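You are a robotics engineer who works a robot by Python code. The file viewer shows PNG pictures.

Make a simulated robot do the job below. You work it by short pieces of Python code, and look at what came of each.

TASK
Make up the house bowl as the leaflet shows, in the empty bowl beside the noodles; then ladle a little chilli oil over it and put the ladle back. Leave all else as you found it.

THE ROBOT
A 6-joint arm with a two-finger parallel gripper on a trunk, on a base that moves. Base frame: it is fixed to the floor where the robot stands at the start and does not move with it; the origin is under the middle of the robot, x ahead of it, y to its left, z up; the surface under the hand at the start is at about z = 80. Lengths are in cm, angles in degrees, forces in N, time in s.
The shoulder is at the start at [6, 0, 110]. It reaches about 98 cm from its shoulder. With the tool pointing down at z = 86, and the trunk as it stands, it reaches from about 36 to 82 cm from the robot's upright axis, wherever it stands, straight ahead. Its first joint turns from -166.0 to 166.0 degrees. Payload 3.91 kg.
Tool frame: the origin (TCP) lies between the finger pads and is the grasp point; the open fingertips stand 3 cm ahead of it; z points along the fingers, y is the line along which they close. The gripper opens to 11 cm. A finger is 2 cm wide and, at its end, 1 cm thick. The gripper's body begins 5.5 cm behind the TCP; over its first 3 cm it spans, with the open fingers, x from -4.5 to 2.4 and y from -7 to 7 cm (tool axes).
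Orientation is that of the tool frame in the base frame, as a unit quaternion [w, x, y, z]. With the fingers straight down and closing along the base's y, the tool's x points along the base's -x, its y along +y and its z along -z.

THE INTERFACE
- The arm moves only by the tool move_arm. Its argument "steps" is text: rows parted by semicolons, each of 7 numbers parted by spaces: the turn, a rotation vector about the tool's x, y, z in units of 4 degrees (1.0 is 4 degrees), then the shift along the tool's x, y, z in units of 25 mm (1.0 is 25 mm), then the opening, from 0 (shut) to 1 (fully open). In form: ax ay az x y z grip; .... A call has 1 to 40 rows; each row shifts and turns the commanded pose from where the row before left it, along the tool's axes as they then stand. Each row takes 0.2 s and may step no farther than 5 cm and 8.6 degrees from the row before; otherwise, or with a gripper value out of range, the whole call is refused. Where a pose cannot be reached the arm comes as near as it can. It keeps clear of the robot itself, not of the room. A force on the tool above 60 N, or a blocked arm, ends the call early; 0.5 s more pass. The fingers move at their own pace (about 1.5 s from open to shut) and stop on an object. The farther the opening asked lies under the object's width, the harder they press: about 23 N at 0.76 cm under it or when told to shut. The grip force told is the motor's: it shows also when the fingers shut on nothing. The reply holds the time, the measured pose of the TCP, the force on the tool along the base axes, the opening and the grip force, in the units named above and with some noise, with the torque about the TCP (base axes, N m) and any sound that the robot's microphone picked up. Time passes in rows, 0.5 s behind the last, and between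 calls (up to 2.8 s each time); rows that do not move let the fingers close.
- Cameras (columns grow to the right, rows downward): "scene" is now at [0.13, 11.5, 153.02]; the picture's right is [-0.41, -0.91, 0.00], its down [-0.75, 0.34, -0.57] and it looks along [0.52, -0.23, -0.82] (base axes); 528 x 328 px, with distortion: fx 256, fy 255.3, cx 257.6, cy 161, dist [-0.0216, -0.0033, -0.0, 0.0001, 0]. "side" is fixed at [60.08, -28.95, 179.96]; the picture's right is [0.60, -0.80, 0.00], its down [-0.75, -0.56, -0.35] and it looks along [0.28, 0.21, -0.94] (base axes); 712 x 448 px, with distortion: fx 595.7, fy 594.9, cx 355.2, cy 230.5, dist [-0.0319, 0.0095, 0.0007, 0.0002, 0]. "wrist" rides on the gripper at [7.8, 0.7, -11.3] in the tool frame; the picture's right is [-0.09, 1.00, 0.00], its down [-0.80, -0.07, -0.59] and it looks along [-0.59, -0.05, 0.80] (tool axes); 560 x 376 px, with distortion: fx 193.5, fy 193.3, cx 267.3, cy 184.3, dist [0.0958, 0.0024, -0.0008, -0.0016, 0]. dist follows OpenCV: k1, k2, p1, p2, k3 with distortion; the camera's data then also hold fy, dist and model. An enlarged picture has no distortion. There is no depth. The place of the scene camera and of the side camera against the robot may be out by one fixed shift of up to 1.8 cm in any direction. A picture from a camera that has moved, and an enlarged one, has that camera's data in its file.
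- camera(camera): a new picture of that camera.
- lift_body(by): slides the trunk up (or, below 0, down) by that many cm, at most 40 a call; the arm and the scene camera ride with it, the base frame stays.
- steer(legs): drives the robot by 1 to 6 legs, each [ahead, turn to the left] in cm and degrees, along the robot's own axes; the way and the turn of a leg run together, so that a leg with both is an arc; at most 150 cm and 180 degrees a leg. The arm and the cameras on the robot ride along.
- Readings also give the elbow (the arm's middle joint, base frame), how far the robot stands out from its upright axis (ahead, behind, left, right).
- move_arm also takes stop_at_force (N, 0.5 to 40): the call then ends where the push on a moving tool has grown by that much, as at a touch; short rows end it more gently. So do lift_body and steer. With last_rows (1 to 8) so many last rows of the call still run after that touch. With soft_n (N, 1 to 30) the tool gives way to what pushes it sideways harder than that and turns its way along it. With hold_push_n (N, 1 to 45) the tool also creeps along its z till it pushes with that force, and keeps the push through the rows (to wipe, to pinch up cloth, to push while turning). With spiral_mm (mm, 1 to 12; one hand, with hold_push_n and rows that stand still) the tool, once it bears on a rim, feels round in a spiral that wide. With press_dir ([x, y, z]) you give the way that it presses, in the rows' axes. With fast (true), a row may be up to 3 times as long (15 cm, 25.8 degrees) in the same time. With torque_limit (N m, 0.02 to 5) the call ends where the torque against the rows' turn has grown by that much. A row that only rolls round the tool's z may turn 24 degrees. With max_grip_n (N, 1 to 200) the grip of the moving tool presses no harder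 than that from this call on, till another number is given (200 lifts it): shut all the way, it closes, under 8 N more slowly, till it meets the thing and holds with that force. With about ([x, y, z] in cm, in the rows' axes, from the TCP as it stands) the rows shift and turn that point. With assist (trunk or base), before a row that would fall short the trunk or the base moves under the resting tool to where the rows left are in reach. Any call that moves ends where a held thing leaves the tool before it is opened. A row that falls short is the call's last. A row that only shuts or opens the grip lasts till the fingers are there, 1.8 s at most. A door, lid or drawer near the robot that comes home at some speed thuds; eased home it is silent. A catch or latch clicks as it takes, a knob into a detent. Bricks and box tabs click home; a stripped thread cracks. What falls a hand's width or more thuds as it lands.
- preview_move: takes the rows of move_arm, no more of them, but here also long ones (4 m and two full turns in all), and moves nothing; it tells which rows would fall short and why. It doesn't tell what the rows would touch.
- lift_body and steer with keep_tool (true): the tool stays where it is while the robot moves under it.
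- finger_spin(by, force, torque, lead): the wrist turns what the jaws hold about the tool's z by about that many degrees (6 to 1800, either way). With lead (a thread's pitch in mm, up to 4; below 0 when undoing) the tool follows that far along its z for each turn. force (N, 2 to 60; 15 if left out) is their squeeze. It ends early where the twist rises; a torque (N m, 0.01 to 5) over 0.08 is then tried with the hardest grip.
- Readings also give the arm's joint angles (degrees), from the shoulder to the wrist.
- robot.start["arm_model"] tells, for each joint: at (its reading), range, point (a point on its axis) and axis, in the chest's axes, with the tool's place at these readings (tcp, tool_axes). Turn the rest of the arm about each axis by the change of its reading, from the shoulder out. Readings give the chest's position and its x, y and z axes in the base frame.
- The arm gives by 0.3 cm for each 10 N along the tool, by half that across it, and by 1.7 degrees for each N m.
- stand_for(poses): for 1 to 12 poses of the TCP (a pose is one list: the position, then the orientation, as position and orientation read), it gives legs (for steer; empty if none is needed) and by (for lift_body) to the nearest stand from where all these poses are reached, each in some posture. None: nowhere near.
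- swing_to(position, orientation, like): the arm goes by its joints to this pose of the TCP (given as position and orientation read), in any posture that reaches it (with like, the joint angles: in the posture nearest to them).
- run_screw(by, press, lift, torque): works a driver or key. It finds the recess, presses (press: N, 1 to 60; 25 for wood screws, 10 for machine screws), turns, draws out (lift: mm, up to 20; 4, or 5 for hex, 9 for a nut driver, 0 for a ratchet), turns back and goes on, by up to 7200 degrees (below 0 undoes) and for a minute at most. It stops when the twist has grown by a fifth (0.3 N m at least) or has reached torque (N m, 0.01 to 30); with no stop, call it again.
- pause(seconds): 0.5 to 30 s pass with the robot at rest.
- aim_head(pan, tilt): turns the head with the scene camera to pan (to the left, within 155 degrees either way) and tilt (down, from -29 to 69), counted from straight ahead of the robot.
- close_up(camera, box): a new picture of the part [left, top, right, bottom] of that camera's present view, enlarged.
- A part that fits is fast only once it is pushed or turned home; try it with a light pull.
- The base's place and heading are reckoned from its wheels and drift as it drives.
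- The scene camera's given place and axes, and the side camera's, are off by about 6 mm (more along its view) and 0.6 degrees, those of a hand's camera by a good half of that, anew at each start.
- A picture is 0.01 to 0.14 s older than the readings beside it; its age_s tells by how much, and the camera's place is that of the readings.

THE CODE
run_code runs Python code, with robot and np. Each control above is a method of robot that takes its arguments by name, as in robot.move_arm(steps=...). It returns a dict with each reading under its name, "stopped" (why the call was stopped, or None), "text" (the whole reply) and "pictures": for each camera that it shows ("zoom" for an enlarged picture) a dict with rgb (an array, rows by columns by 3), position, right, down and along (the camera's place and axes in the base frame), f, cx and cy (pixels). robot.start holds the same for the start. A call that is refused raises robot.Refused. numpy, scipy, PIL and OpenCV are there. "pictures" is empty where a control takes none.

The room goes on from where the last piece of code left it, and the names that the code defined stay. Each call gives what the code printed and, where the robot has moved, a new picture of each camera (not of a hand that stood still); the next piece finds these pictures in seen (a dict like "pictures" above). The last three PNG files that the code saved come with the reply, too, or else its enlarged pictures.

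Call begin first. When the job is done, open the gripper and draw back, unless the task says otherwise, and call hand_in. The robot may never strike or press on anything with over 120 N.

Request:
begin()

```text
The code runs in /workdir/runs/start0.
time_s: 0.0
position: [42.33, -14.47, 107.88]
orientation: [0.0, 0.0, 1.0, 0.0]
wrist_force: [0.5, -1.0, 0.7]
torque: [0.0, 0.03, 0.02]
opening: 11.0
finger_force: 0.1
joint angles: [21.7, 6.5, 0.0, 123.6, 0.0, 49.9, -21.7]
elbow: [13.64, -3.06, 149.34]
trunk travel left (down, up): [-52.5, 8.5]
robot x, y, heading: [-0.21, -0.15, -0.1]
stands out: [47.9, 26.0, 26.3, 26.3]
chest position: [0.12, 0.02, 109.95]
chest axes: [[1.0, 0.0, -0.0001], [0.0, 1.0, 0.0], [0.0001, 0.0, 1.0]]
head pan, tilt: [-24.3, 55.4]
at 0 s; pictures: scene, wrist, side
```

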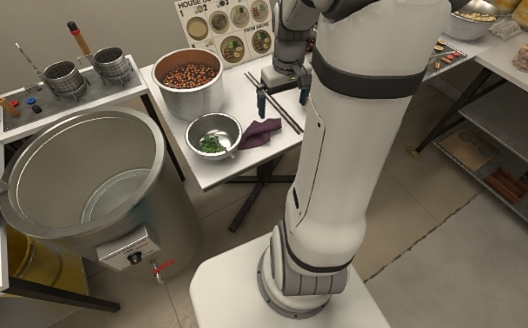

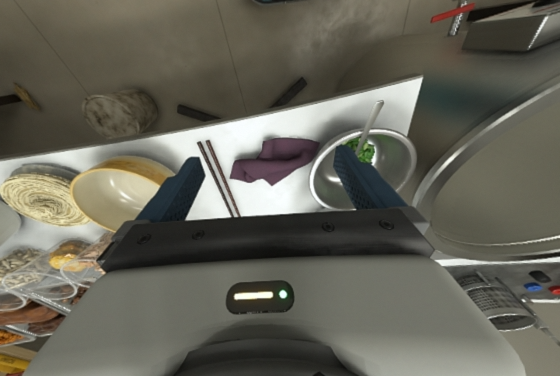

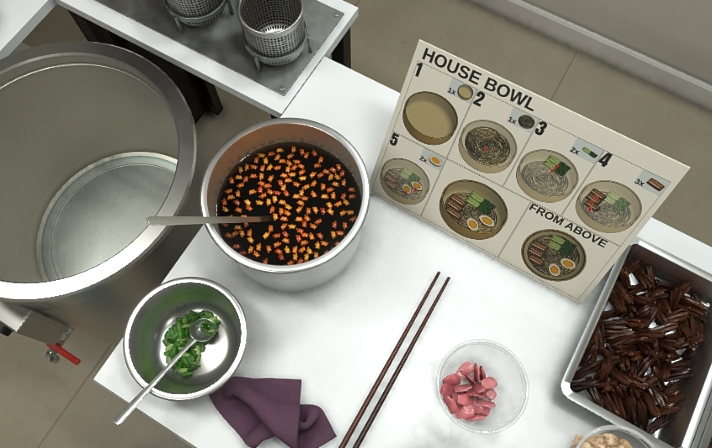

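```python
from PIL import Image
import json
print(robot.start.keys())
print(robot.start['arm_model'])
r=robot.close_up(camera='side', box=[370,30,700,310])
print(r['text'])
z=r['pictures']['zoom']; print(z['rgb'].shape)
Image.fromarray(z['rgb']).save('a.png')
r=robot.close_up(camera='side', box=[430,170,530,250])
Image.fromarray(r['pictures']['zoom']['rgb']).save('b.png')
r=robot.close_up(camera='side', box=[505,200,615,290])
Image.fromarray(r['pictures']['zoom']['rgb']).save('c.png')
```

```text
dict_keys(['stopped', 'text', 'time_s', 'position', 'orientation', 'wrist_force', 'torque', 'opening', 'finger_force', 'joint angles', 'elbow', 'trunk travel left (down, up)', 'robot x, y, heading', 'stands out', 'chest position', 'chest axes', 'head pan, tilt', 'pictures', 'arm_model'])
{'at': [21.65, 6.53, 0.0, 123.62, 0.0, 49.85, -21.65], 'range': [[-164.0, 164.0], [-84.0, 118.0], [0.0, 0.0], [2.0, 147.0], [-164.0, 164.0], [-115.0, 115.0], [-172.0, 172.0]], 'point': [[5.99, 0.0, -15.98], [5.99, 0.0, 0.02], [7.26, -0.5, 11.94], [13.71, -3.07, 39.33], [24.38, -7.3, 34.58], [42.26, -14.4, 18.36], [42.26, -14.4, 11.36]], 'axis': [[0.0001, 0.0, -1.0], [0.369, 0.9294, 0.0], [0.0, 0.0, 0.0], [0.369, 0.9294, 0.0], [0.7105, -0.282, -0.6447], [0.369, 0.9294, 0.0], [0.0001, 0.0, -1.0]], 'slides': [False, False, False, False, False, False, False], 'tcp': [42.26, -14.4, -2.14], 'tool_axes': [[-1.0, 0.0, -0.0001], [0.0, 1.0, 0.0], [0.0001, 0.0, -1.0]]}
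1.58 times; it has an f, cx and cy of its own
(449, 712, 3)
at 0 s; pictures: a.png, b.png, c.png
```

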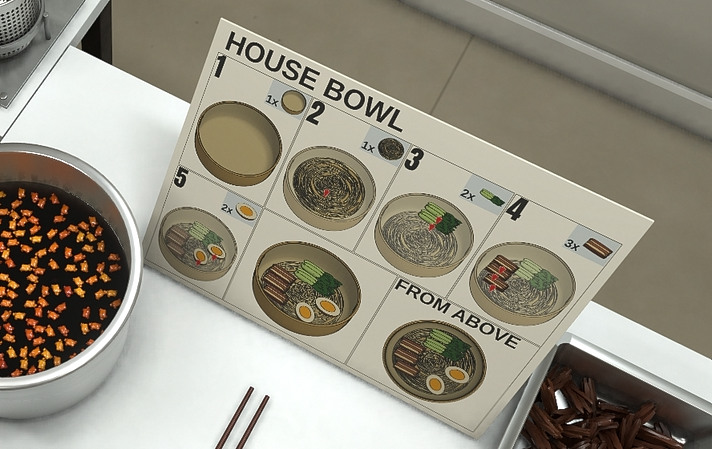

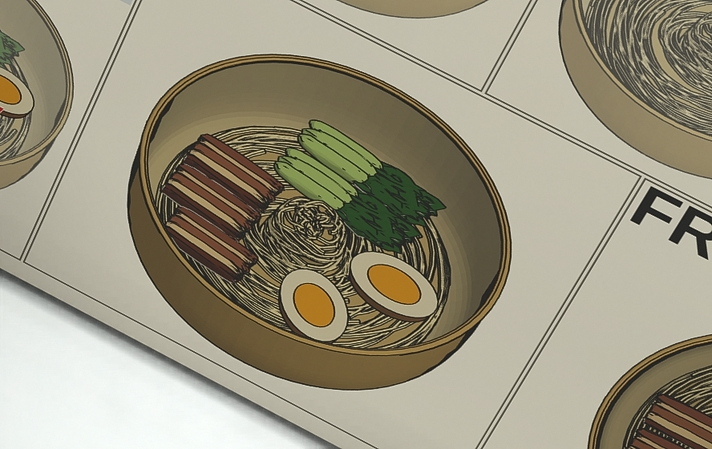

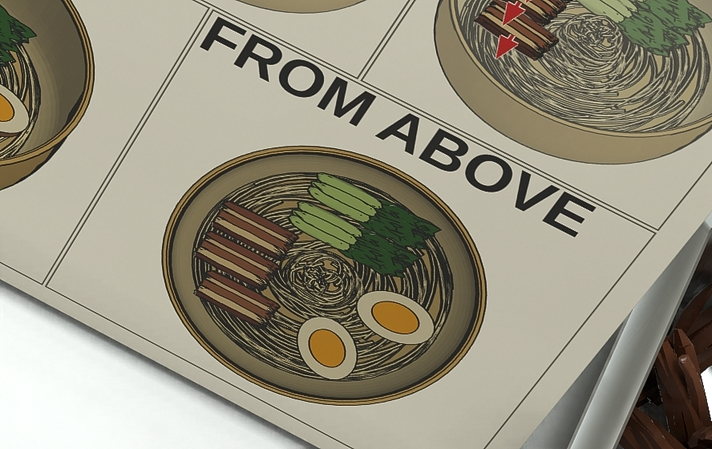

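```python
import cv2
def zoom(cam, box, name=None):
    r=robot.close_up(camera=cam, box=box)
    z=r['pictures']['zoom']
    if name: Image.fromarray(z['rgb']).save(name)
    return z
a=zoom('side',[395,50,545,180],'a.png')
b=zoom('side',[510,110,680,240],'b.png')
c=zoom('side',[370,130,460,220],'c.png')
print({k:v for k,v in a.items() if k!='rgb'})
print({k:v for k,v in robot.start['pictures']['wrist'].items() if k!='rgb'})
```

```text
{'position': array([ 60.08, -28.95, 179.96]), 'right': array([ 0.6023, -0.7983,  0.    ]), 'down': array([-0.7488, -0.565 , -0.3463]), 'along': array([ 0.2765,  0.2086, -0.9381]), 'f': 2035.3, 'cx': -38.4, 'cy': 621.6, 'age_s': 0.135}
{'position': array([ 34.41, -13.73, 119.1 ]), 'right': array([ 0.0878,  0.9961, -0.0014]), 'down': array([ 0.8009, -0.0699,  0.5947]), 'along': array([ 0.5923, -0.0533, -0.8039]), 'f': 193.5, 'cx': 267.3, 'cy': 184.3, 'fy': 193.3, 'dist': array([ 0.0958,  0.0024, -0.0008, -0.0016,  0.    ]), 'model': 'radial', 'age_s': 0.126}
at 0 s; pictures: a.png, b.png, c.png
```

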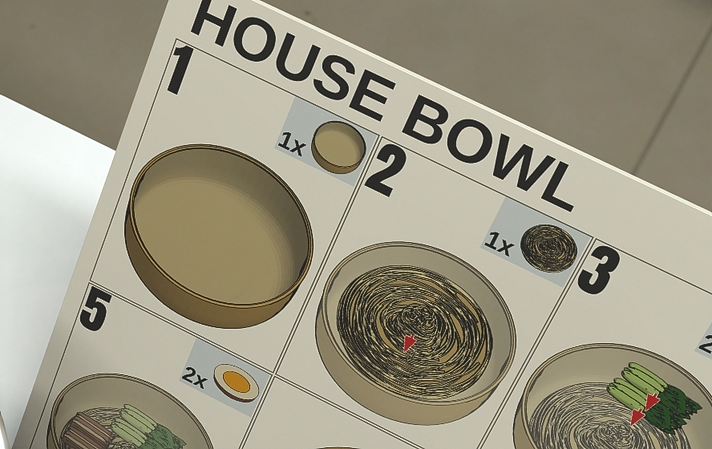

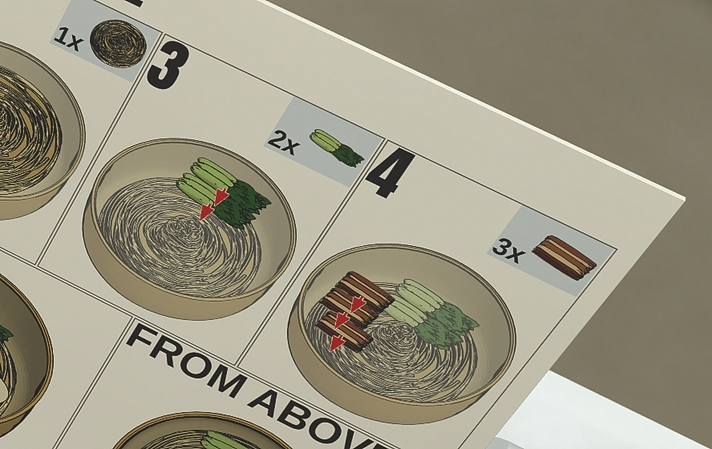

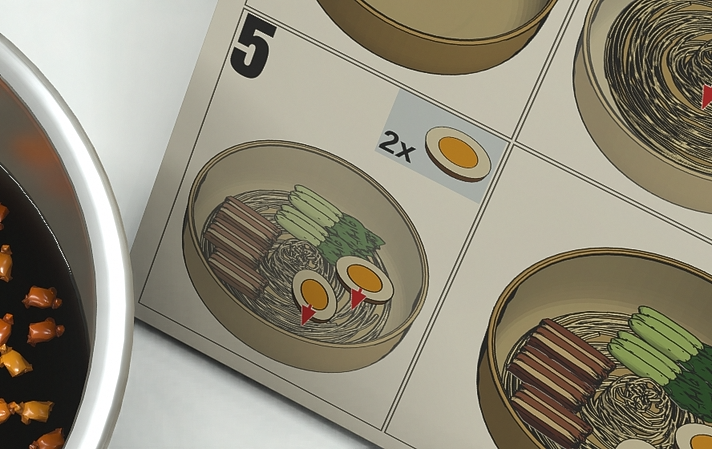

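```python
r=robot.aim_head(pan=-65,tilt=45)
print(r['text'])
print(r['pictures'].keys())
zoom('wrist',[0,130,200,376],'a.png');
```

```text
time_s: 1.5
position: [42.33, -14.47, 107.88]
orientation: [0.0, 0.0, 1.0, 0.0]
wrist_force: [-0.2, 0.5, 1.0]
torque: [0.01, -0.02, 0.04]
opening: 11.0
finger_force: 0.1
joint angles: [21.7, 6.5, 0.0, 123.6, 0.0, 49.8, -21.7]
elbow: [13.64, -3.06, 149.34]
trunk travel left (down, up): [-52.5, 8.5]
robot x, y, heading: [-0.21, -0.15, -0.1]
stands out: [47.9, 26.0, 26.3, 26.3]
chest position: [0.12, 0.02, 109.95]
chest axes: [[1.0, 0.0, -0.0001], [0.0, 1.0, 0.0], [0.0001, 0.0, 1.0]]
head pan, tilt: [-65.0, 45.0]
dict_keys([])
at 1 s; pictures: scene, wrist, side, a.png
```

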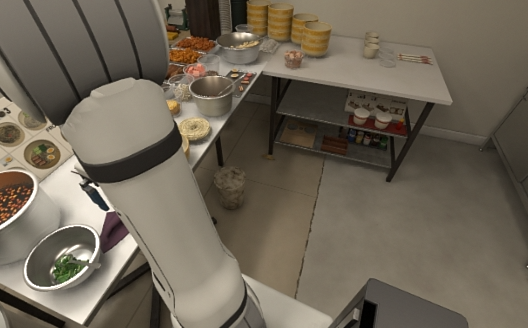

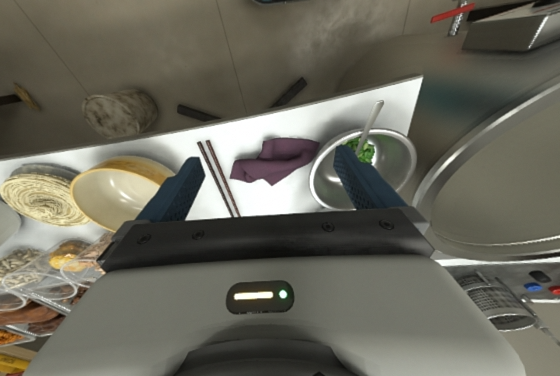

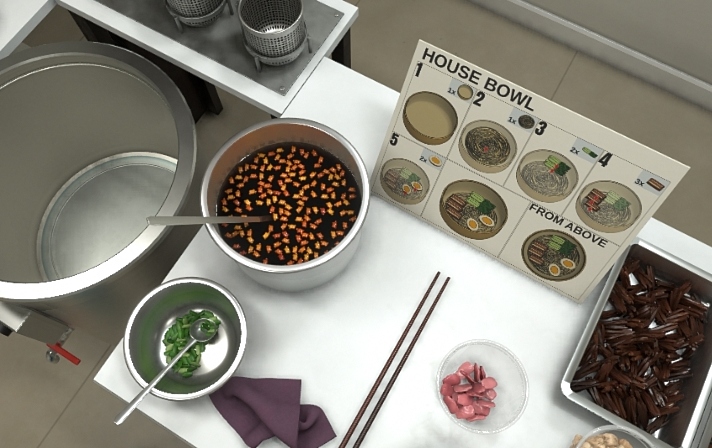

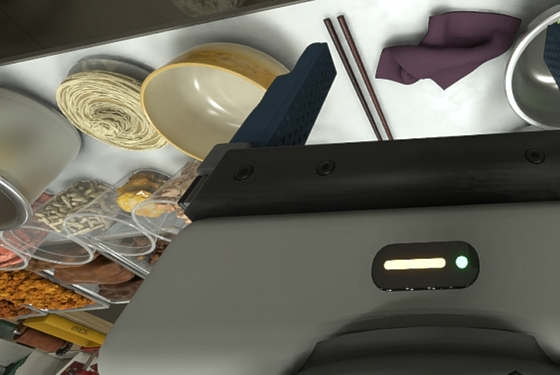

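```python
from scipy.spatial.transform import Rotation as Rot, Slerp
np.set_printoptions(precision=2, suppress=True)
def Kd(p):
    K=np.array([[p['f'],0,p['cx']],[0,p.get('fy',p['f']),p['cy']],[0,0,1.]])
    d=np.array(p.get('dist',np.zeros(5)),float)
    return K,d
def ray(p,u,v):
    K,d=Kd(p)
    x=cv2.undistortPointsIter(np.array([[[u,v]]],float),K,d,None,None,(cv2.TERM_CRITERIA_COUNT|cv2.TERM_CRITERIA_EPS,100,1e-9))[0,0]
    w=x[0]*np.array(p['right'])+x[1]*np.array(p['down'])+np.array(p['along'])
    return np.array(p['position'],float), w/np.linalg.norm(w)
def onz(p,u,v,z=80):
    o,w=ray(p,u,v); return o+w*(z-o[2])/w[2]
def proj(p,X):
    X=np.atleast_2d(np.array(X,float)); K,d=Kd(p)
    M=np.array([p['right'],p['down'],p['along']]); c=(X-np.array(p['position']))@M.T
    uv,_=cv2.projectPoints(c,np.zeros(3),np.zeros(3),K,d); return uv[:,0,:].squeeze()
def tri(*obs):
    A=np.zeros((3,3));b=np.zeros(3);rs=[]
    for p,u,v in obs:
        o,w=ray(p,u,v);M=np.eye(3)-np.outer(w,w);A+=M;b+=M@o;rs.append((o,M))
    X=np.linalg.solve(A,b); return X,np.array([np.linalg.norm(M@(X-o)) for o,M in rs])
S0=robot.start['pictures']
sd=S0['side'];wr=S0['wrist'];sc=S0['scene']
print('corner side',onz(sd,95,378),'wrist',onz(wr,422,76),'scene',onz(sc,203,189))
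print(tri((sd,95,378),(wr,422,76),(sc,203,189)))
print('far corner',onz(sd,326,57),'far edge',onz(sd,712,247),'near edge',onz(sd,205,448), onz(wr,0,160), onz(wr,200,126))
print('bowl',onz(wr,118,195,86),'noodle',onz(wr,45,195,83))
print('pot',onz(sd,285,195,95))
print('handle tip',tri((sd,149,220),(sc,152,68)))
print('spoon tip',tri((sd,117,421),(wr,380,102)))
```

```text
corner side [42.96 11.92 80.  ] wrist [42.91 11.64 80.  ] scene [43.18 11.41 80.  ]
(array([42.94, 11.53, 80.37]), array([0.24, 0.15, 0.13]))
far corner [115.75  20.41  80.  ] far edge [125.49 -59.55  80.  ] near edge [45.87 -9.87 80.  ] [ 52.46 -69.76  80.  ] [ 47.43 -28.57  80.  ]
bowl [ 58.89 -47.42  86.  ] noodle [ 59.75 -64.56  83.  ]
pot [83.25  2.21 95.  ]
handle tip (array([ 66.91,  11.21, 108.93]), array([2.16, 2.16]))
spoon tip (array([42.65,  0.24, 91.7 ]), array([0.07, 0.07]))
at 1 s; pictures: none, as the robot has not moved
```

```python
ST={'r':robot.start,'grip':1.0}
def R_of(q): return Rot.from_quat([q[1],q[2],q[3],q[0]])
def q_of(R):
    x=R.as_quat(); return [float(x[3]),float(x[0]),float(x[1]),float(x[2])]
def cur(): r=ST['r']; return np.array(r['position'],float), R_of(r['orientation'])
RD=R_of([0,0,1,0])
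def Rz(a): return Rot.from_euler('z',a,degrees=True)
def down(yaw=0,pitch=0,roll=0):
    # yaw about base z; pitch>0 tips the fingers ahead (away from the camera side)
    return Rz(yaw)*Rot.from_euler('y',-pitch,degrees=True)*Rot.from_euler('x',roll,degrees=True)*RD
def rows_between(p0,R0,p1,R1,g,step=3.0,ang=6.0,nmin=1):
    n=int(max(nmin,np.ceil(np.linalg.norm(p1-p0)/step),np.ceil(np.degrees((R0.inv()*R1).magnitude())/ang)))
    sl=Slerp([0,1],Rot.concatenate([R0,R1])); rows=[];pp,RR=p0,R0
    for i in range(1,n+1):
        p=p0+(p1-p0)*i/n;R=sl(i/n)
        rv=np.degrees((RR.inv()*R).as_rotvec())/4; sh=RR.inv().apply(p-pp)/2.5
        rows.append([*rv,*sh,g]);pp,RR=p,R
    return rows
def txt(rows): return '; '.join(' '.join('%.4f'%x for x in r) for r in rows)
def brief(r):
    print('t',r['time_s'],'pos',np.array(r['position']),'q',np.round(r['orientation'],3).tolist(),'F',np.array(r['wrist_force']),'T',np.array(r['torque']),'open',r['opening'],'gf',r['finger_force'],'J',r['joint angles'], 'STOP:'+str(r['stopped']) if r['stopped'] else '')
    for l in r['text'].split('\n'):
        if any(k in l.lower() for k in ['sound','heard','thud','click','short','left the']): print('   ',l)
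def run(rows,quiet=False,**kw):
    for i in range(0,len(rows),40):
        r=robot.move_arm(steps=txt(rows[i:i+40]),**kw); ST['r']=r
        if r['stopped']: break
    if not quiet: brief(r)
    return r
def plan(wps,g=None,step=3.0,ang=6.0):
    if g is None: g=ST['grip']
    p,R=cur();rows=[]
    for w in wps:
        p1=np.array(w[0],float) if w[0] is not None else p; R1=w[1] if w[1] is not None else R
        rows+=rows_between(p,R,p1,R1,g,step,ang);p,R=p1,R1
    return rows
def go(p=None,R=None,g=None,step=3.0,ang=6.0,quiet=False,**kw):
    if g is not None: ST['grip']=g
    return run(plan([(p,R)],None,step,ang),quiet=quiet,**kw)
def path(wps,g=None,step=3.0,ang=6.0,quiet=False,**kw):
    if g is not None: ST['grip']=g
    return run(plan(wps,None,step,ang),quiet=quiet,**kw)
def prev(wps,g=None):
    rows=plan(wps,g,step=5,ang=8.5)
    if len(rows)>40: rows=plan(wps,g,step=15,ang=25)
    r=robot.preview_move(steps=txt(rows)); print(r['text']); return r
def grip(cm,**kw):
    ST['grip']=float(np.clip(cm/11,0,1)); return run([[0,0,0,0,0,0,ST['grip']]],**kw)
def upd(r): ST['r']=r; brief(r); return r
def cam(c,name=None):
    p=robot.camera(camera=c)['pictures'][c]
    if name: Image.fromarray(p['rgb']).save(name)
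    return p
prev([([48,-45,118],down(-10,25))])
```

```text
every row is in reach
at 1 s; pictures: scene, wrist, side
```

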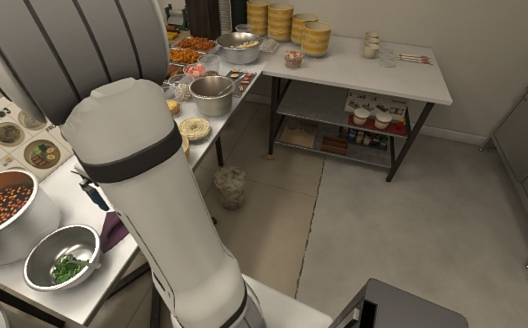

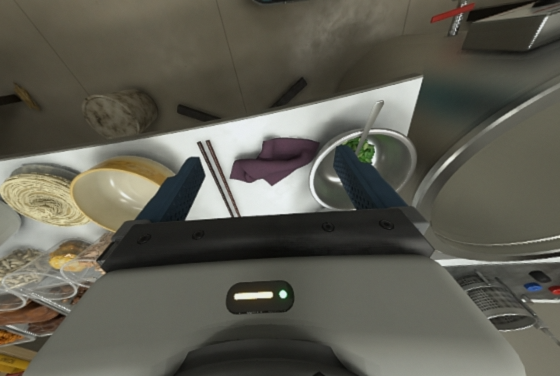

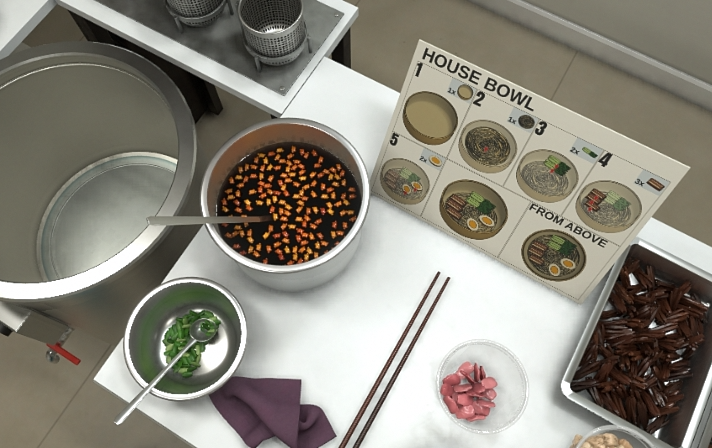

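```python
r=go([52,-55,116],down(-7,15))
print(r['pictures'].keys())
V1=cam('wrist')
zoom('wrist',[130,0,430,220],'a.png');
```

```text
t 5.1 pos [ 51.96 -54.83 115.92] q [0.129, 0.061, 0.99, -0.009] F [0.4 0.2 0.7] T [-0.02  0.   -0.02] open 11.0 gf 0.0 J [53.1, 44.2, 0.0, 52.1, 11.0, 73.3, -48.2] 
dict_keys([])
at 5 s; pictures: scene, wrist, side, a.png
```

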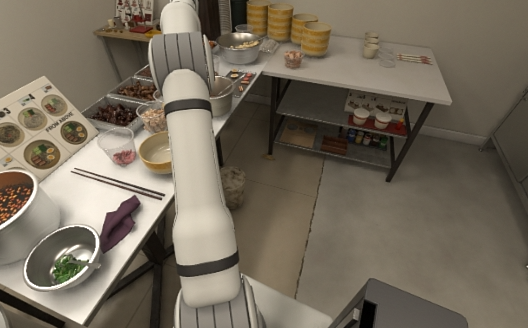

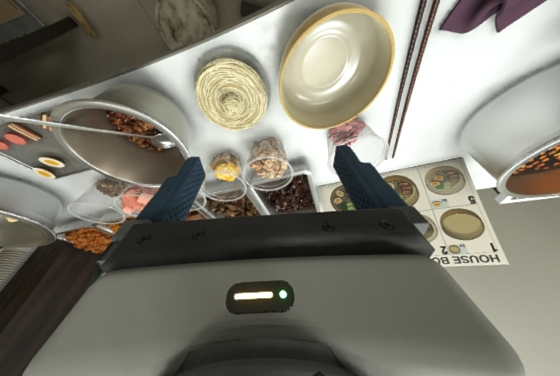

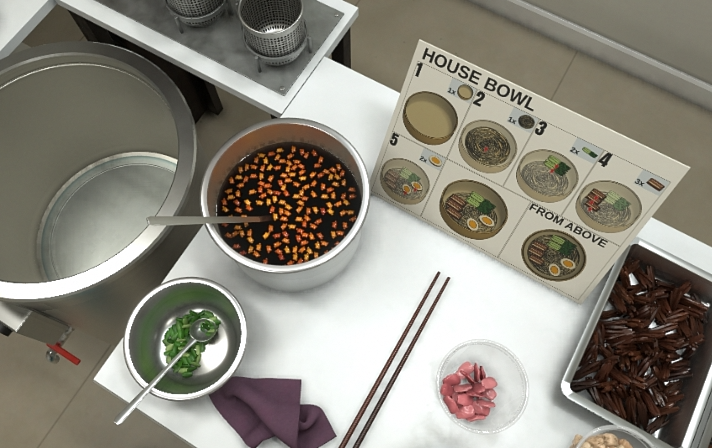

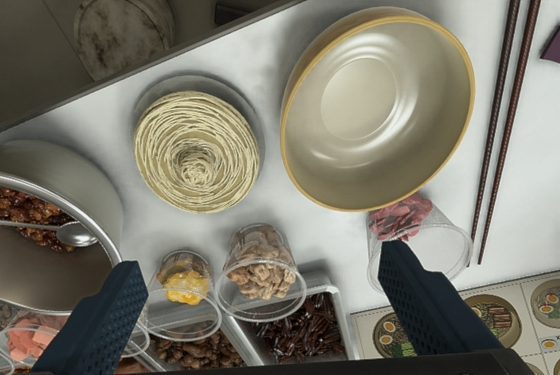

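```python
z=zoom('wrist',[0,80,130,200],'a.png')
print('bowl',onz(V1,335,68,87),'noodle',onz(V1,232,93,84),'pot',onz(V1,120,140,93),'tray',onz(V1,20,140,81),onz(V1,48,165,81))
r=go([45,-5,118],down(0,0))
z=zoom('scene',[120,10,300,190],'b.png')
z=zoom('scene',[205,50,275,110],'c.png')
```

```text
bowl [ 58.85 -43.72  87.  ] noodle [ 60.23 -63.58  84.  ] pot [ 60.78 -85.27  93.  ] tray [  64.03 -119.43   81.  ] [  72.3  -122.54   81.  ]
t 8.9 pos [ 44.94  -5.34 118.02] q [0.0, 0.0, 1.0, -0.002] F [ 0.1  0.8 -0.1] T [0.02 0.03 0.  ] open 11.0 gf 0.1 J [7.5, 0.0, 0.0, 113.7, -0.2, 66.1, -7.5]
at 9 s; pictures: scene, wrist, side, a.png, b.png, c.png
```

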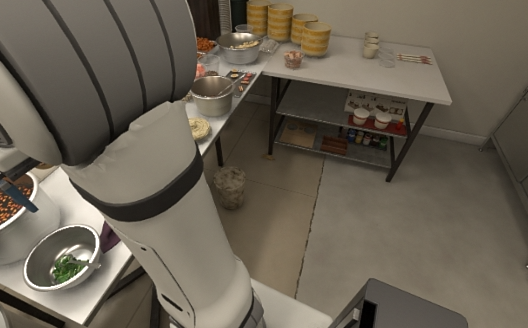

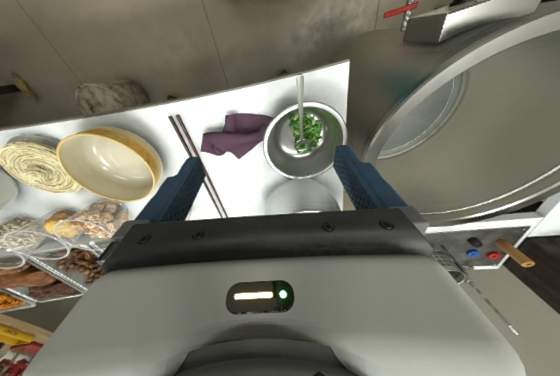

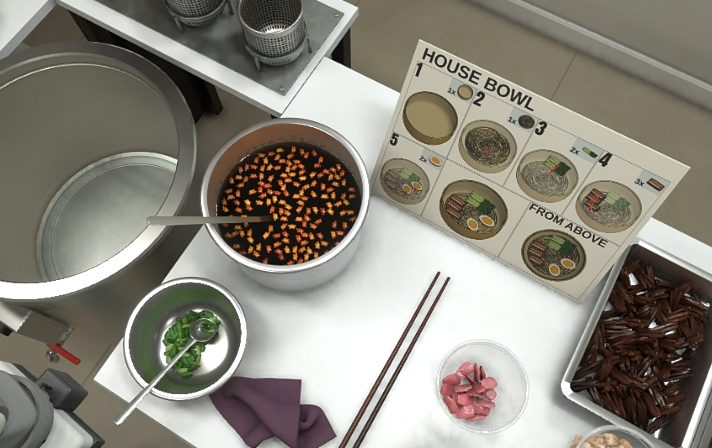

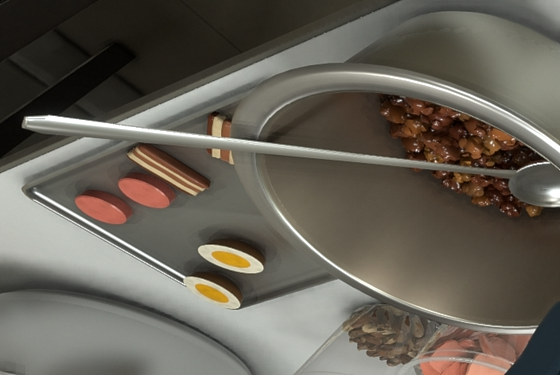

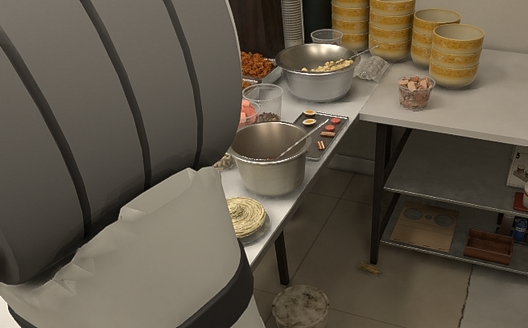

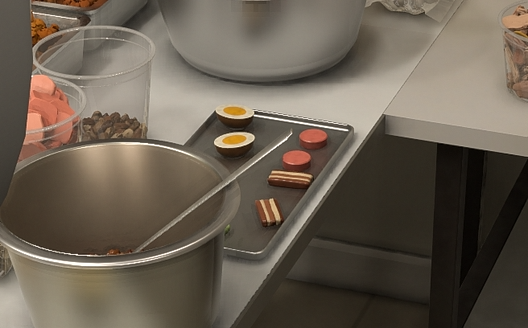

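```python
sc=seen['scene']; wr=seen['wrist']
print('floor thing base',onz(sc,232,208,0),onz(sc,218,200,0),onz(sc,245,200,0))
print('tri',tri((sc,230,178),(V1,185,12),(S0['wrist'],113,117)))
print('side table corner',onz(sc,263,73,80),onz(sc,452,103,80),'legs',onz(sc,270,156,0),onz(sc,389,181,0))
print('table foot',onz(S0['scene'],232,230,0),onz(S0['wrist'],182,108,0),onz(S0['wrist'],302,80,0))
r=upd(robot.aim_head(pan=-100,tilt=60))
a=cam('scene','a.png')
r=upd(robot.aim_head(pan=-150,tilt=55))
b=cam('scene','b.png')
r=upd(robot.aim_head(pan=60,tilt=60))
c=cam('scene','c.png')
r=upd(robot.aim_head(pan=-70,tilt=62))
```

```text
floor thing base [ 58.4  -82.66   0.  ] [ 71.28 -84.49   0.  ] [ 53.13 -92.99   0.  ]
tri (array([ 56.58, -82.15,  32.98]), array([0.94, 1.62, 1.59]))
side table corner [  58.47 -134.57   80.  ] [ -48.81 -147.05   80.  ] legs [  54.85 -144.29    0.  ] [ -42.42 -157.96    0.  ]
table foot [55.7   3.66  0.  ] [ 63.22 -65.86   0.  ] [54.5   3.06  0.  ]
t 10.3 pos [ 44.95  -5.32 118.02] q [0.001, -0.001, 1.0, 0.0] F [-0.2  0.3  0.1] T [0.02 0.   0.06] open 11.0 gf 0.0 J [7.6, 0.1, 0.0, 113.7, 0.0, 66.1, -7.6] 
t 11.9 pos [ 44.95  -5.32 118.02] q [0.001, -0.001, 1.0, 0.0] F [-0.7 -0.4  0. ] T [ 0.01  0.01 -0.01] open 11.0 gf 0.0 J [7.6, 0.1, 0.0, 113.7, 0.0, 66.1, -7.6] 
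t 15.3 pos [ 44.95  -5.32 118.02] q [0.001, -0.001, 1.0, 0.0] F [-0.2 -0.3 -0.2] T [ 0.   -0.04  0.01] open 11.0 gf 0.1 J [7.6, 0.1, 0.0, 113.7, 0.0, 66.1, -7.6] 
t 17.9 pos [ 44.95  -5.33 118.02] q [0.001, -0.001, 1.0, 0.0] F [0.1 0.5 0.8] T [-0.01  0.   -0.01] open 11.0 gf 0.0 J [7.6, 0.1, 0.0, 113.7, 0.0, 66.1, -7.6]
at 18 s; pictures: scene, wrist, side, a.png, b.png, c.png
```

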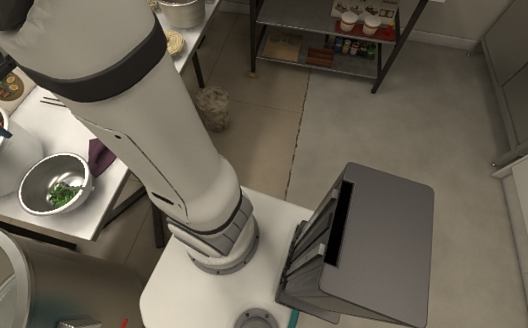

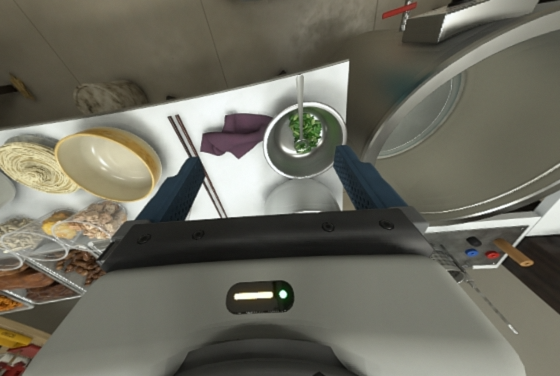

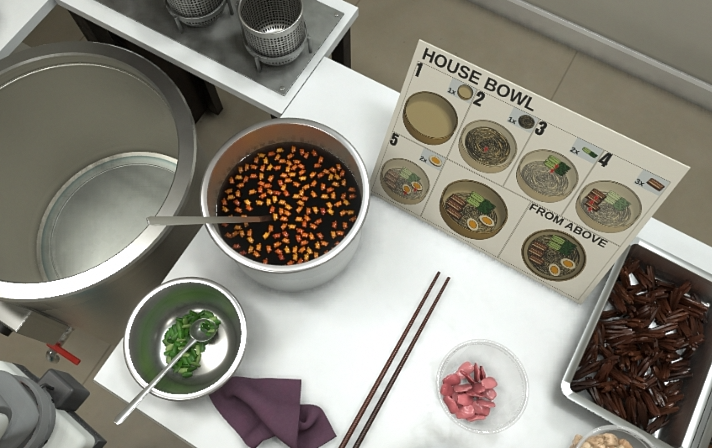

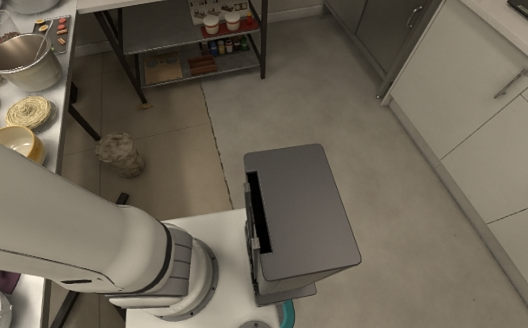

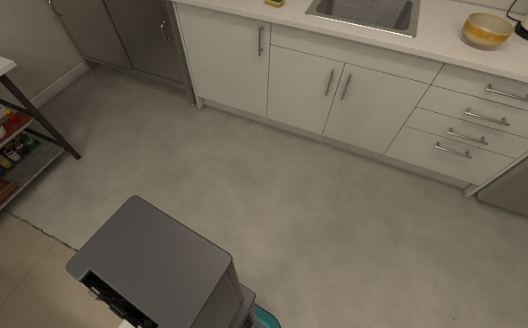

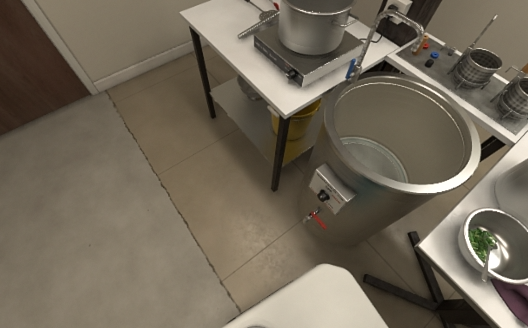

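```python
r=go([43,-5,124],down(0,0))
r=upd(robot.steer(legs=[[0,-81.5],[81,0],[0,74.7]]))
print(r['text'])
r=upd(robot.aim_head(pan=-25,tilt=50))
```

```text
t 18.9 pos [ 43.01  -4.86 124.09] q [0.001, -0.001, 1.0, 0.0] F [ 0.8 -0.1  0.4] T [0.02 0.01 0.  ] open 11.0 gf 0.1 J [7.5, -4.8, 0.0, 109.4, 0.0, 75.3, -7.5] 
t 31.8 pos [ 52.61 -94.13 123.83] q [0.001, 0.079, 0.997, 0.003] F [-0.6  0.5  0.9] T [-0.01 -0.02 -0.02] open 11.0 gf 0.0 J [7.7, -4.8, 0.0, 109.4, 0.2, 75.1, -7.7] 
time_s: 31.8
position: [52.61, -94.13, 123.83]
orientation: [0.001, 0.079, 0.997, 0.003]
wrist_force: [-0.6, 0.5, 0.9]
torque: [-0.01, -0.02, -0.02]
opening: 11.0
finger_force: 0.0
joint angles: [7.7, -4.8, 0.0, 109.4, 0.2, 75.1, -7.7]
elbow: [17.43, -83.54, 150.25]
trunk travel left (down, up): [-52.5, 8.5]
robot x, y, heading: [11.38, -82.87, -8.8]
stands out: [47.4, 26.0, 26.3, 26.3]
chest position: [10.97, -82.75, 109.89]
chest axes: [[0.9878, -0.1555, 0.0], [0.1555, 0.9878, -0.0002], [0.0001, 0.0002, 1.0]]
head pan, tilt: [-70.1, 61.9]
t 33.3 pos [ 52.62 -94.12 123.83] q [0.001, 0.078, 0.997, 0.003] F [-0.5 -0.6  0.6] T [ 0.03  0.04 -0.01] open 11.0 gf 0.1 J [7.7, -4.8, 0.0, 109.4, 0.2, 75.1, -7.7]
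at 33 s; pictures: scene, wrist, side
```

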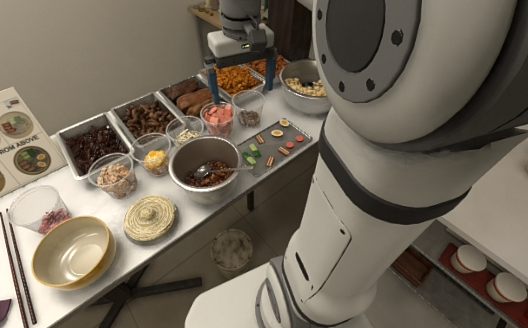

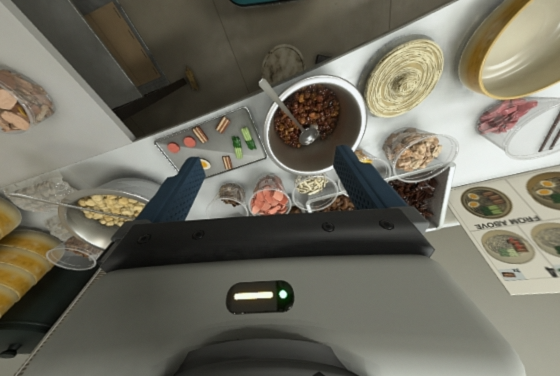

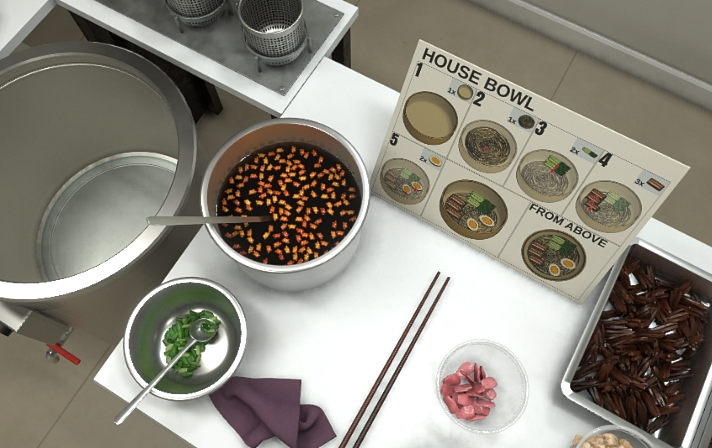

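```python
SC1=seen['scene'];W2=seen['wrist']
Z1=zoom('scene',[105,185,195,255],'a.png')
Z2=zoom('scene',[225,110,325,185],'b.png')
Z3=zoom('wrist',[150,95,280,190],'c.png')
```

```text
at 33 s; pictures: a.png, b.png, c.png
```

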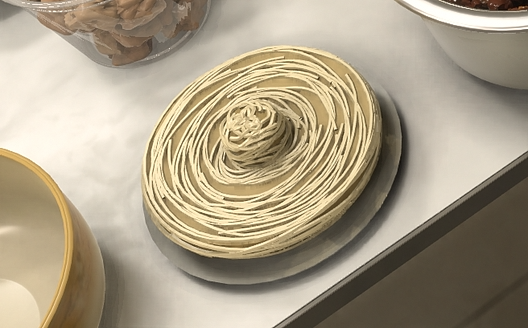

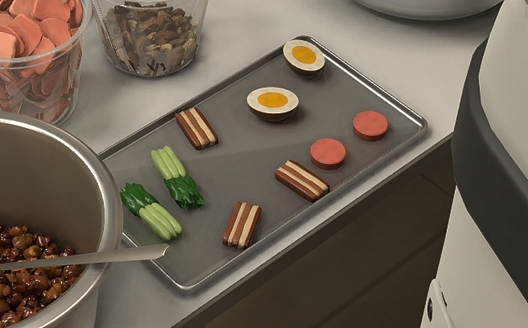

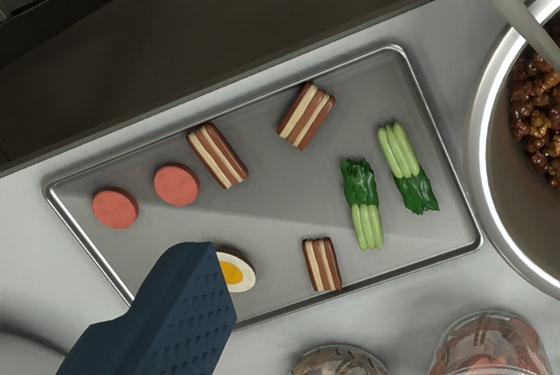

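```python
L=zoom('side',[370,30,700,310])
# leaflet corners in L
cs=np.array([[221,18],[654,220],[476,439],[143,263]],float)
print([onz(L,*c,80) for c in cs[2:]])
BL=onz(L,*cs[3],80);BR=onz(L,*cs[2],80)
ex=(BR-BL);wid=np.linalg.norm(ex);ex/=wid
# top corners: in plane through BL/BR normal to ex
def onplane(p,u,v,P,n):
    o,w=ray(p,u,v);return o+w*((P-o)@n)/(w@n)
TL=onplane(L,*cs[0],BL,ex);TR=onplane(L,*cs[1],BR,ex)
print(BL,BR,TL,TR,wid,np.linalg.norm(TL-BL),np.linalg.norm(TR-BR))
F=zoom('side',[512,218,596,292])
ey=((TL-BL)+(TR-BR))/2;h=np.linalg.norm(ey);ey/=h
def rect(p,x0,x1,y0,y1,s):
    xs=np.arange(x0,x1,1/s);ys=np.arange(y1,y0,-1/s)
    X,Y=np.meshgrid(xs,ys);P=BL+X[...,None]*ex+Y[...,None]*ey
    uv=proj(p,P.reshape(-1,3)).reshape(*X.shape,2).astype(np.float32)
    return cv2.remap(p['rgb'],uv[...,0],uv[...,1],cv2.INTER_CUBIC)
Image.fromarray(rect(L,-1,wid+1,-1,h+1,20)).save('a.png')
Image.fromarray(rect(F,wid*0.62,wid,0,h*0.42,55)).save('b.png')
```

```text
[array([102.01, -45.66,  80.  ]), array([97.01, -4.55, 80.  ])]
[97.01 -4.55 80.  ] [102.01 -45.66  80.  ] [109.78  -3.   109.53] [116.87 -43.85 106.82] 41.40513001373349 32.20897812545457 30.718243135675152
at 33 s; pictures: a.png, b.png
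```

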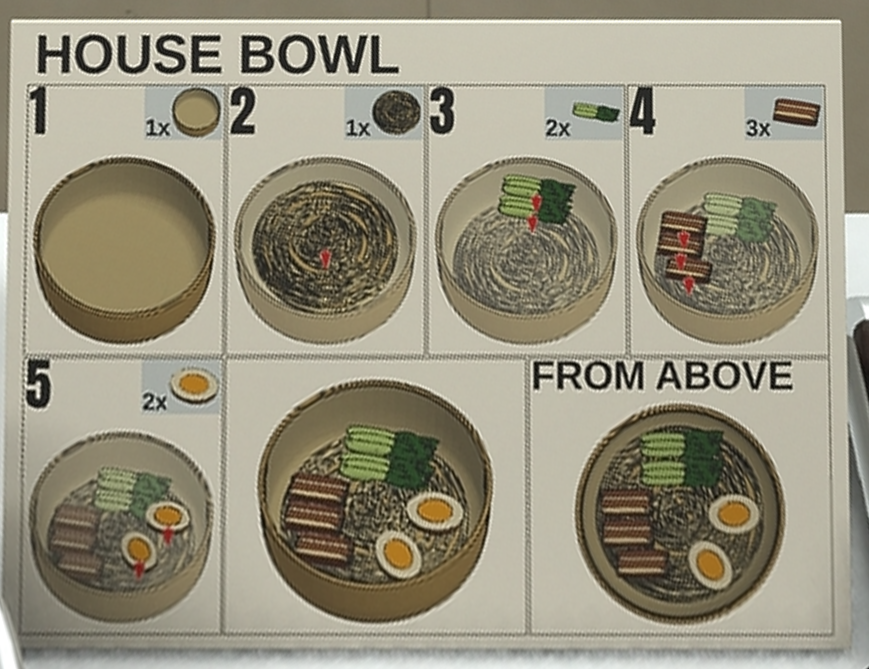

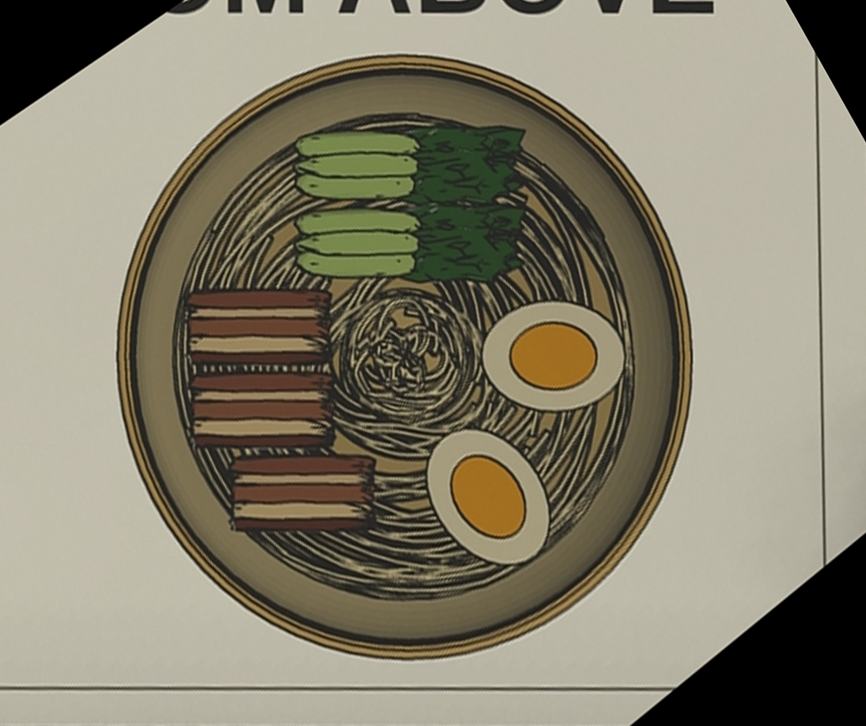

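```python
print('noodle knob',tri((Z1,255,118),(W2,403,80)))
r=path([([54,-66,120],down(-8,0)),([58,-62,102],down(-8,0))])
N1=cam('wrist'); N1z=zoom('wrist',[170,20,350,180],'a.png')
r=go([58,-46,104],down(-8,0))
N2=cam('wrist'); N2z=zoom('wrist',[60,0,400,220],'b.png')
Image.fromarray(N1['rgb']).save('c.png')
```

```text
noodle knob (array([ 60.3 , -66.23,  88.36]), array([0.83, 0.83]))
t 37.1 pos [ 58.23 -62.27 102.26] q [-0.001, 0.07, 0.998, -0.001] F [-0.8  0.  -0.3] T [ 0.02 -0.02  0.  ] open 11.0 gf 0.1 J [-36.4, 20.7, 0.0, 114.1, -0.2, 45.5, 35.6] 
t 38.8 pos [ 57.76 -45.93 103.8 ] q [0.003, 0.071, 0.997, -0.002] F [0.2 0.  0.7] T [-0.01  0.01  0.02] open 11.0 gf 0.0 J [-51.7, 30.0, 0.0, 95.6, -0.3, 54.3, 51.0]
at 39 s; pictures: scene, wrist, side, a.png, b.png, c.png
```

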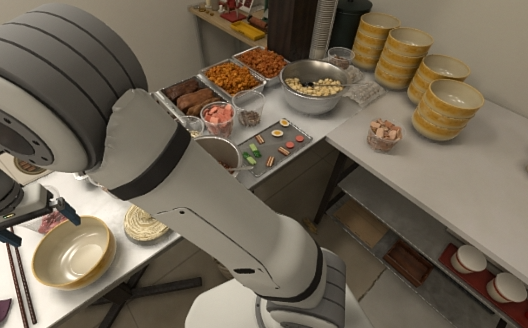

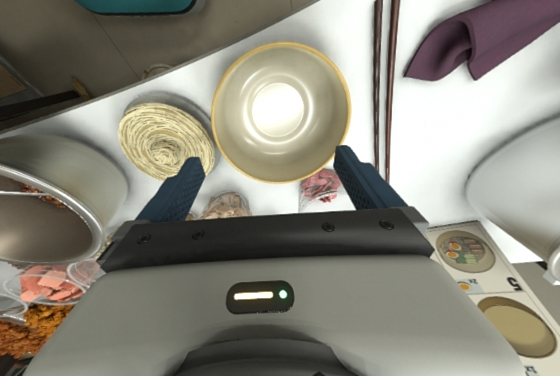

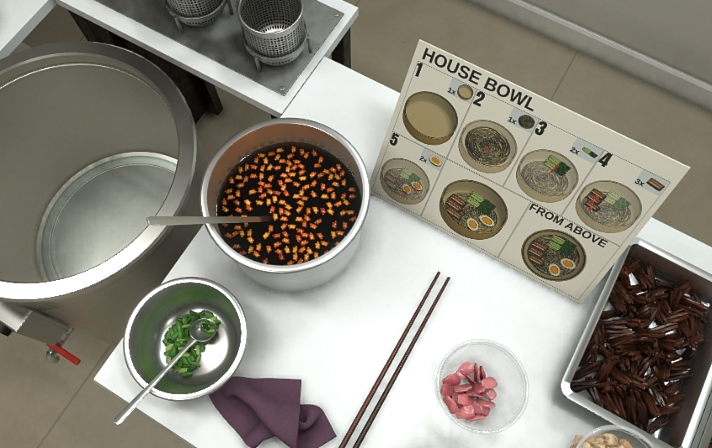

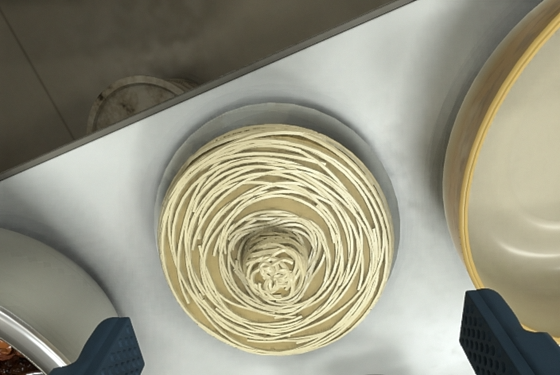

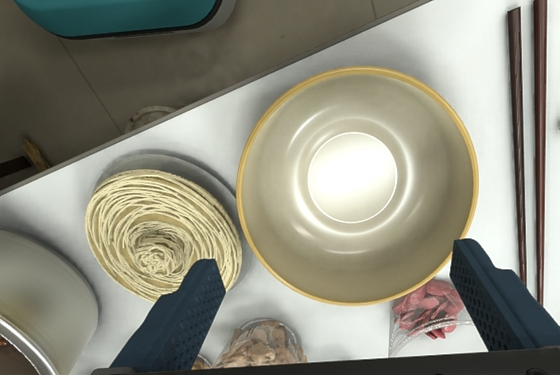

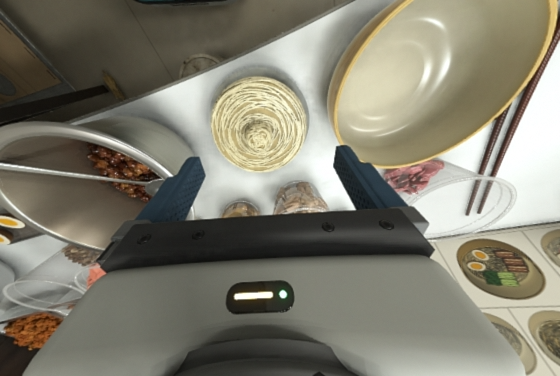

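```python
from scipy.optimize import least_squares
def fitcirc(obs,x0):
    def res(x):
        out=[]
        for p,pts in obs:
            for u,v in pts:
                P=onz(p,u,v,x[2]); out.append(np.hypot(P[0]-x[0],P[1]-x[1])-x[3])
        return out
    s=least_squares(res,x0); return s.x, np.std(s.fun)
def overlay(p,curves,name,scale=1):
    im=p['rgb'].copy()
    if scale!=1: im=cv2.resize(im,None,fx=scale,fy=scale,interpolation=cv2.INTER_CUBIC)
    im=np.ascontiguousarray(im)
    cols=[(255,0,0),(0,0,255),(255,0,255),(0,200,200),(0,160,0),(255,128,0),(0,0,0),(128,0,255)]
    for i,c in enumerate(curves):
        uv=np.atleast_2d(proj(p,c))
        for u,v in uv:
            if abs(u)<5000 and abs(v)<5000: cv2.circle(im,(int(round((u+.5)*scale-.5)),int(round((v+.5)*scale-.5))),1,cols[i%8],-1)
    Image.fromarray(im).save(name); return im
def circ(c,r,n=60): 
    t=np.linspace(0,2*np.pi,n,endpoint=False); return np.c_[c[0]+r*np.cos(t),c[1]+r*np.sin(t),np.full(n,c[2])]
bo=[(N2z,[(360,68),(237,190),(479,185),(350,306),(275,105),(440,92),(268,270)]),
    (N1,[(333,110),(345,162),(385,169),(420,163),(470,135),(520,80),(545,35),(370,35),(410,2)])]
bw,e=fitcirc(bo,[59,-46,88,10]);print(bw,e)
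print('knob top',tri((N1z,273,275),(N2z,157,262)), tri((N1z,273,275),(N2z,157,262),(Z1,253,117)))
no=[(N1z,[(160,240),(392,245),(275,354),(275,134),(190,165),(360,165),(195,320),(355,322)]),(N2z,[(85,215),(150,172),(110,178),(200,188),(242,255),(105,270),(145,300),(230,220)])]
nd,e=fitcirc(no,[60,-66,85,7]);print(nd,e)
overlay(N2z,[circ(bw[:3],bw[3]),circ(nd[:3],nd[3])],'a.png',1.5)
overlay(N1z,[circ(bw[:3],bw[3]),circ(nd[:3],nd[3])],'b.png',1.5)
overlay(seen['scene'],[circ(bw[:3],bw[3]),circ(nd[:3],nd[3])],'c.png',2);
```

```text
[ 60.89 -44.81  87.59   9.73] 0.19005352292815178
knob top (array([ 62.03, -64.77,  85.67]), array([0.15, 0.15])) (array([ 62.36, -65.02,  85.74]), array([0.53, 0.26, 0.78]))
[ 61.75 -64.62  83.45   7.5 ] 0.19217581026602015
at 39 s; pictures: a.png, b.png, c.png
```

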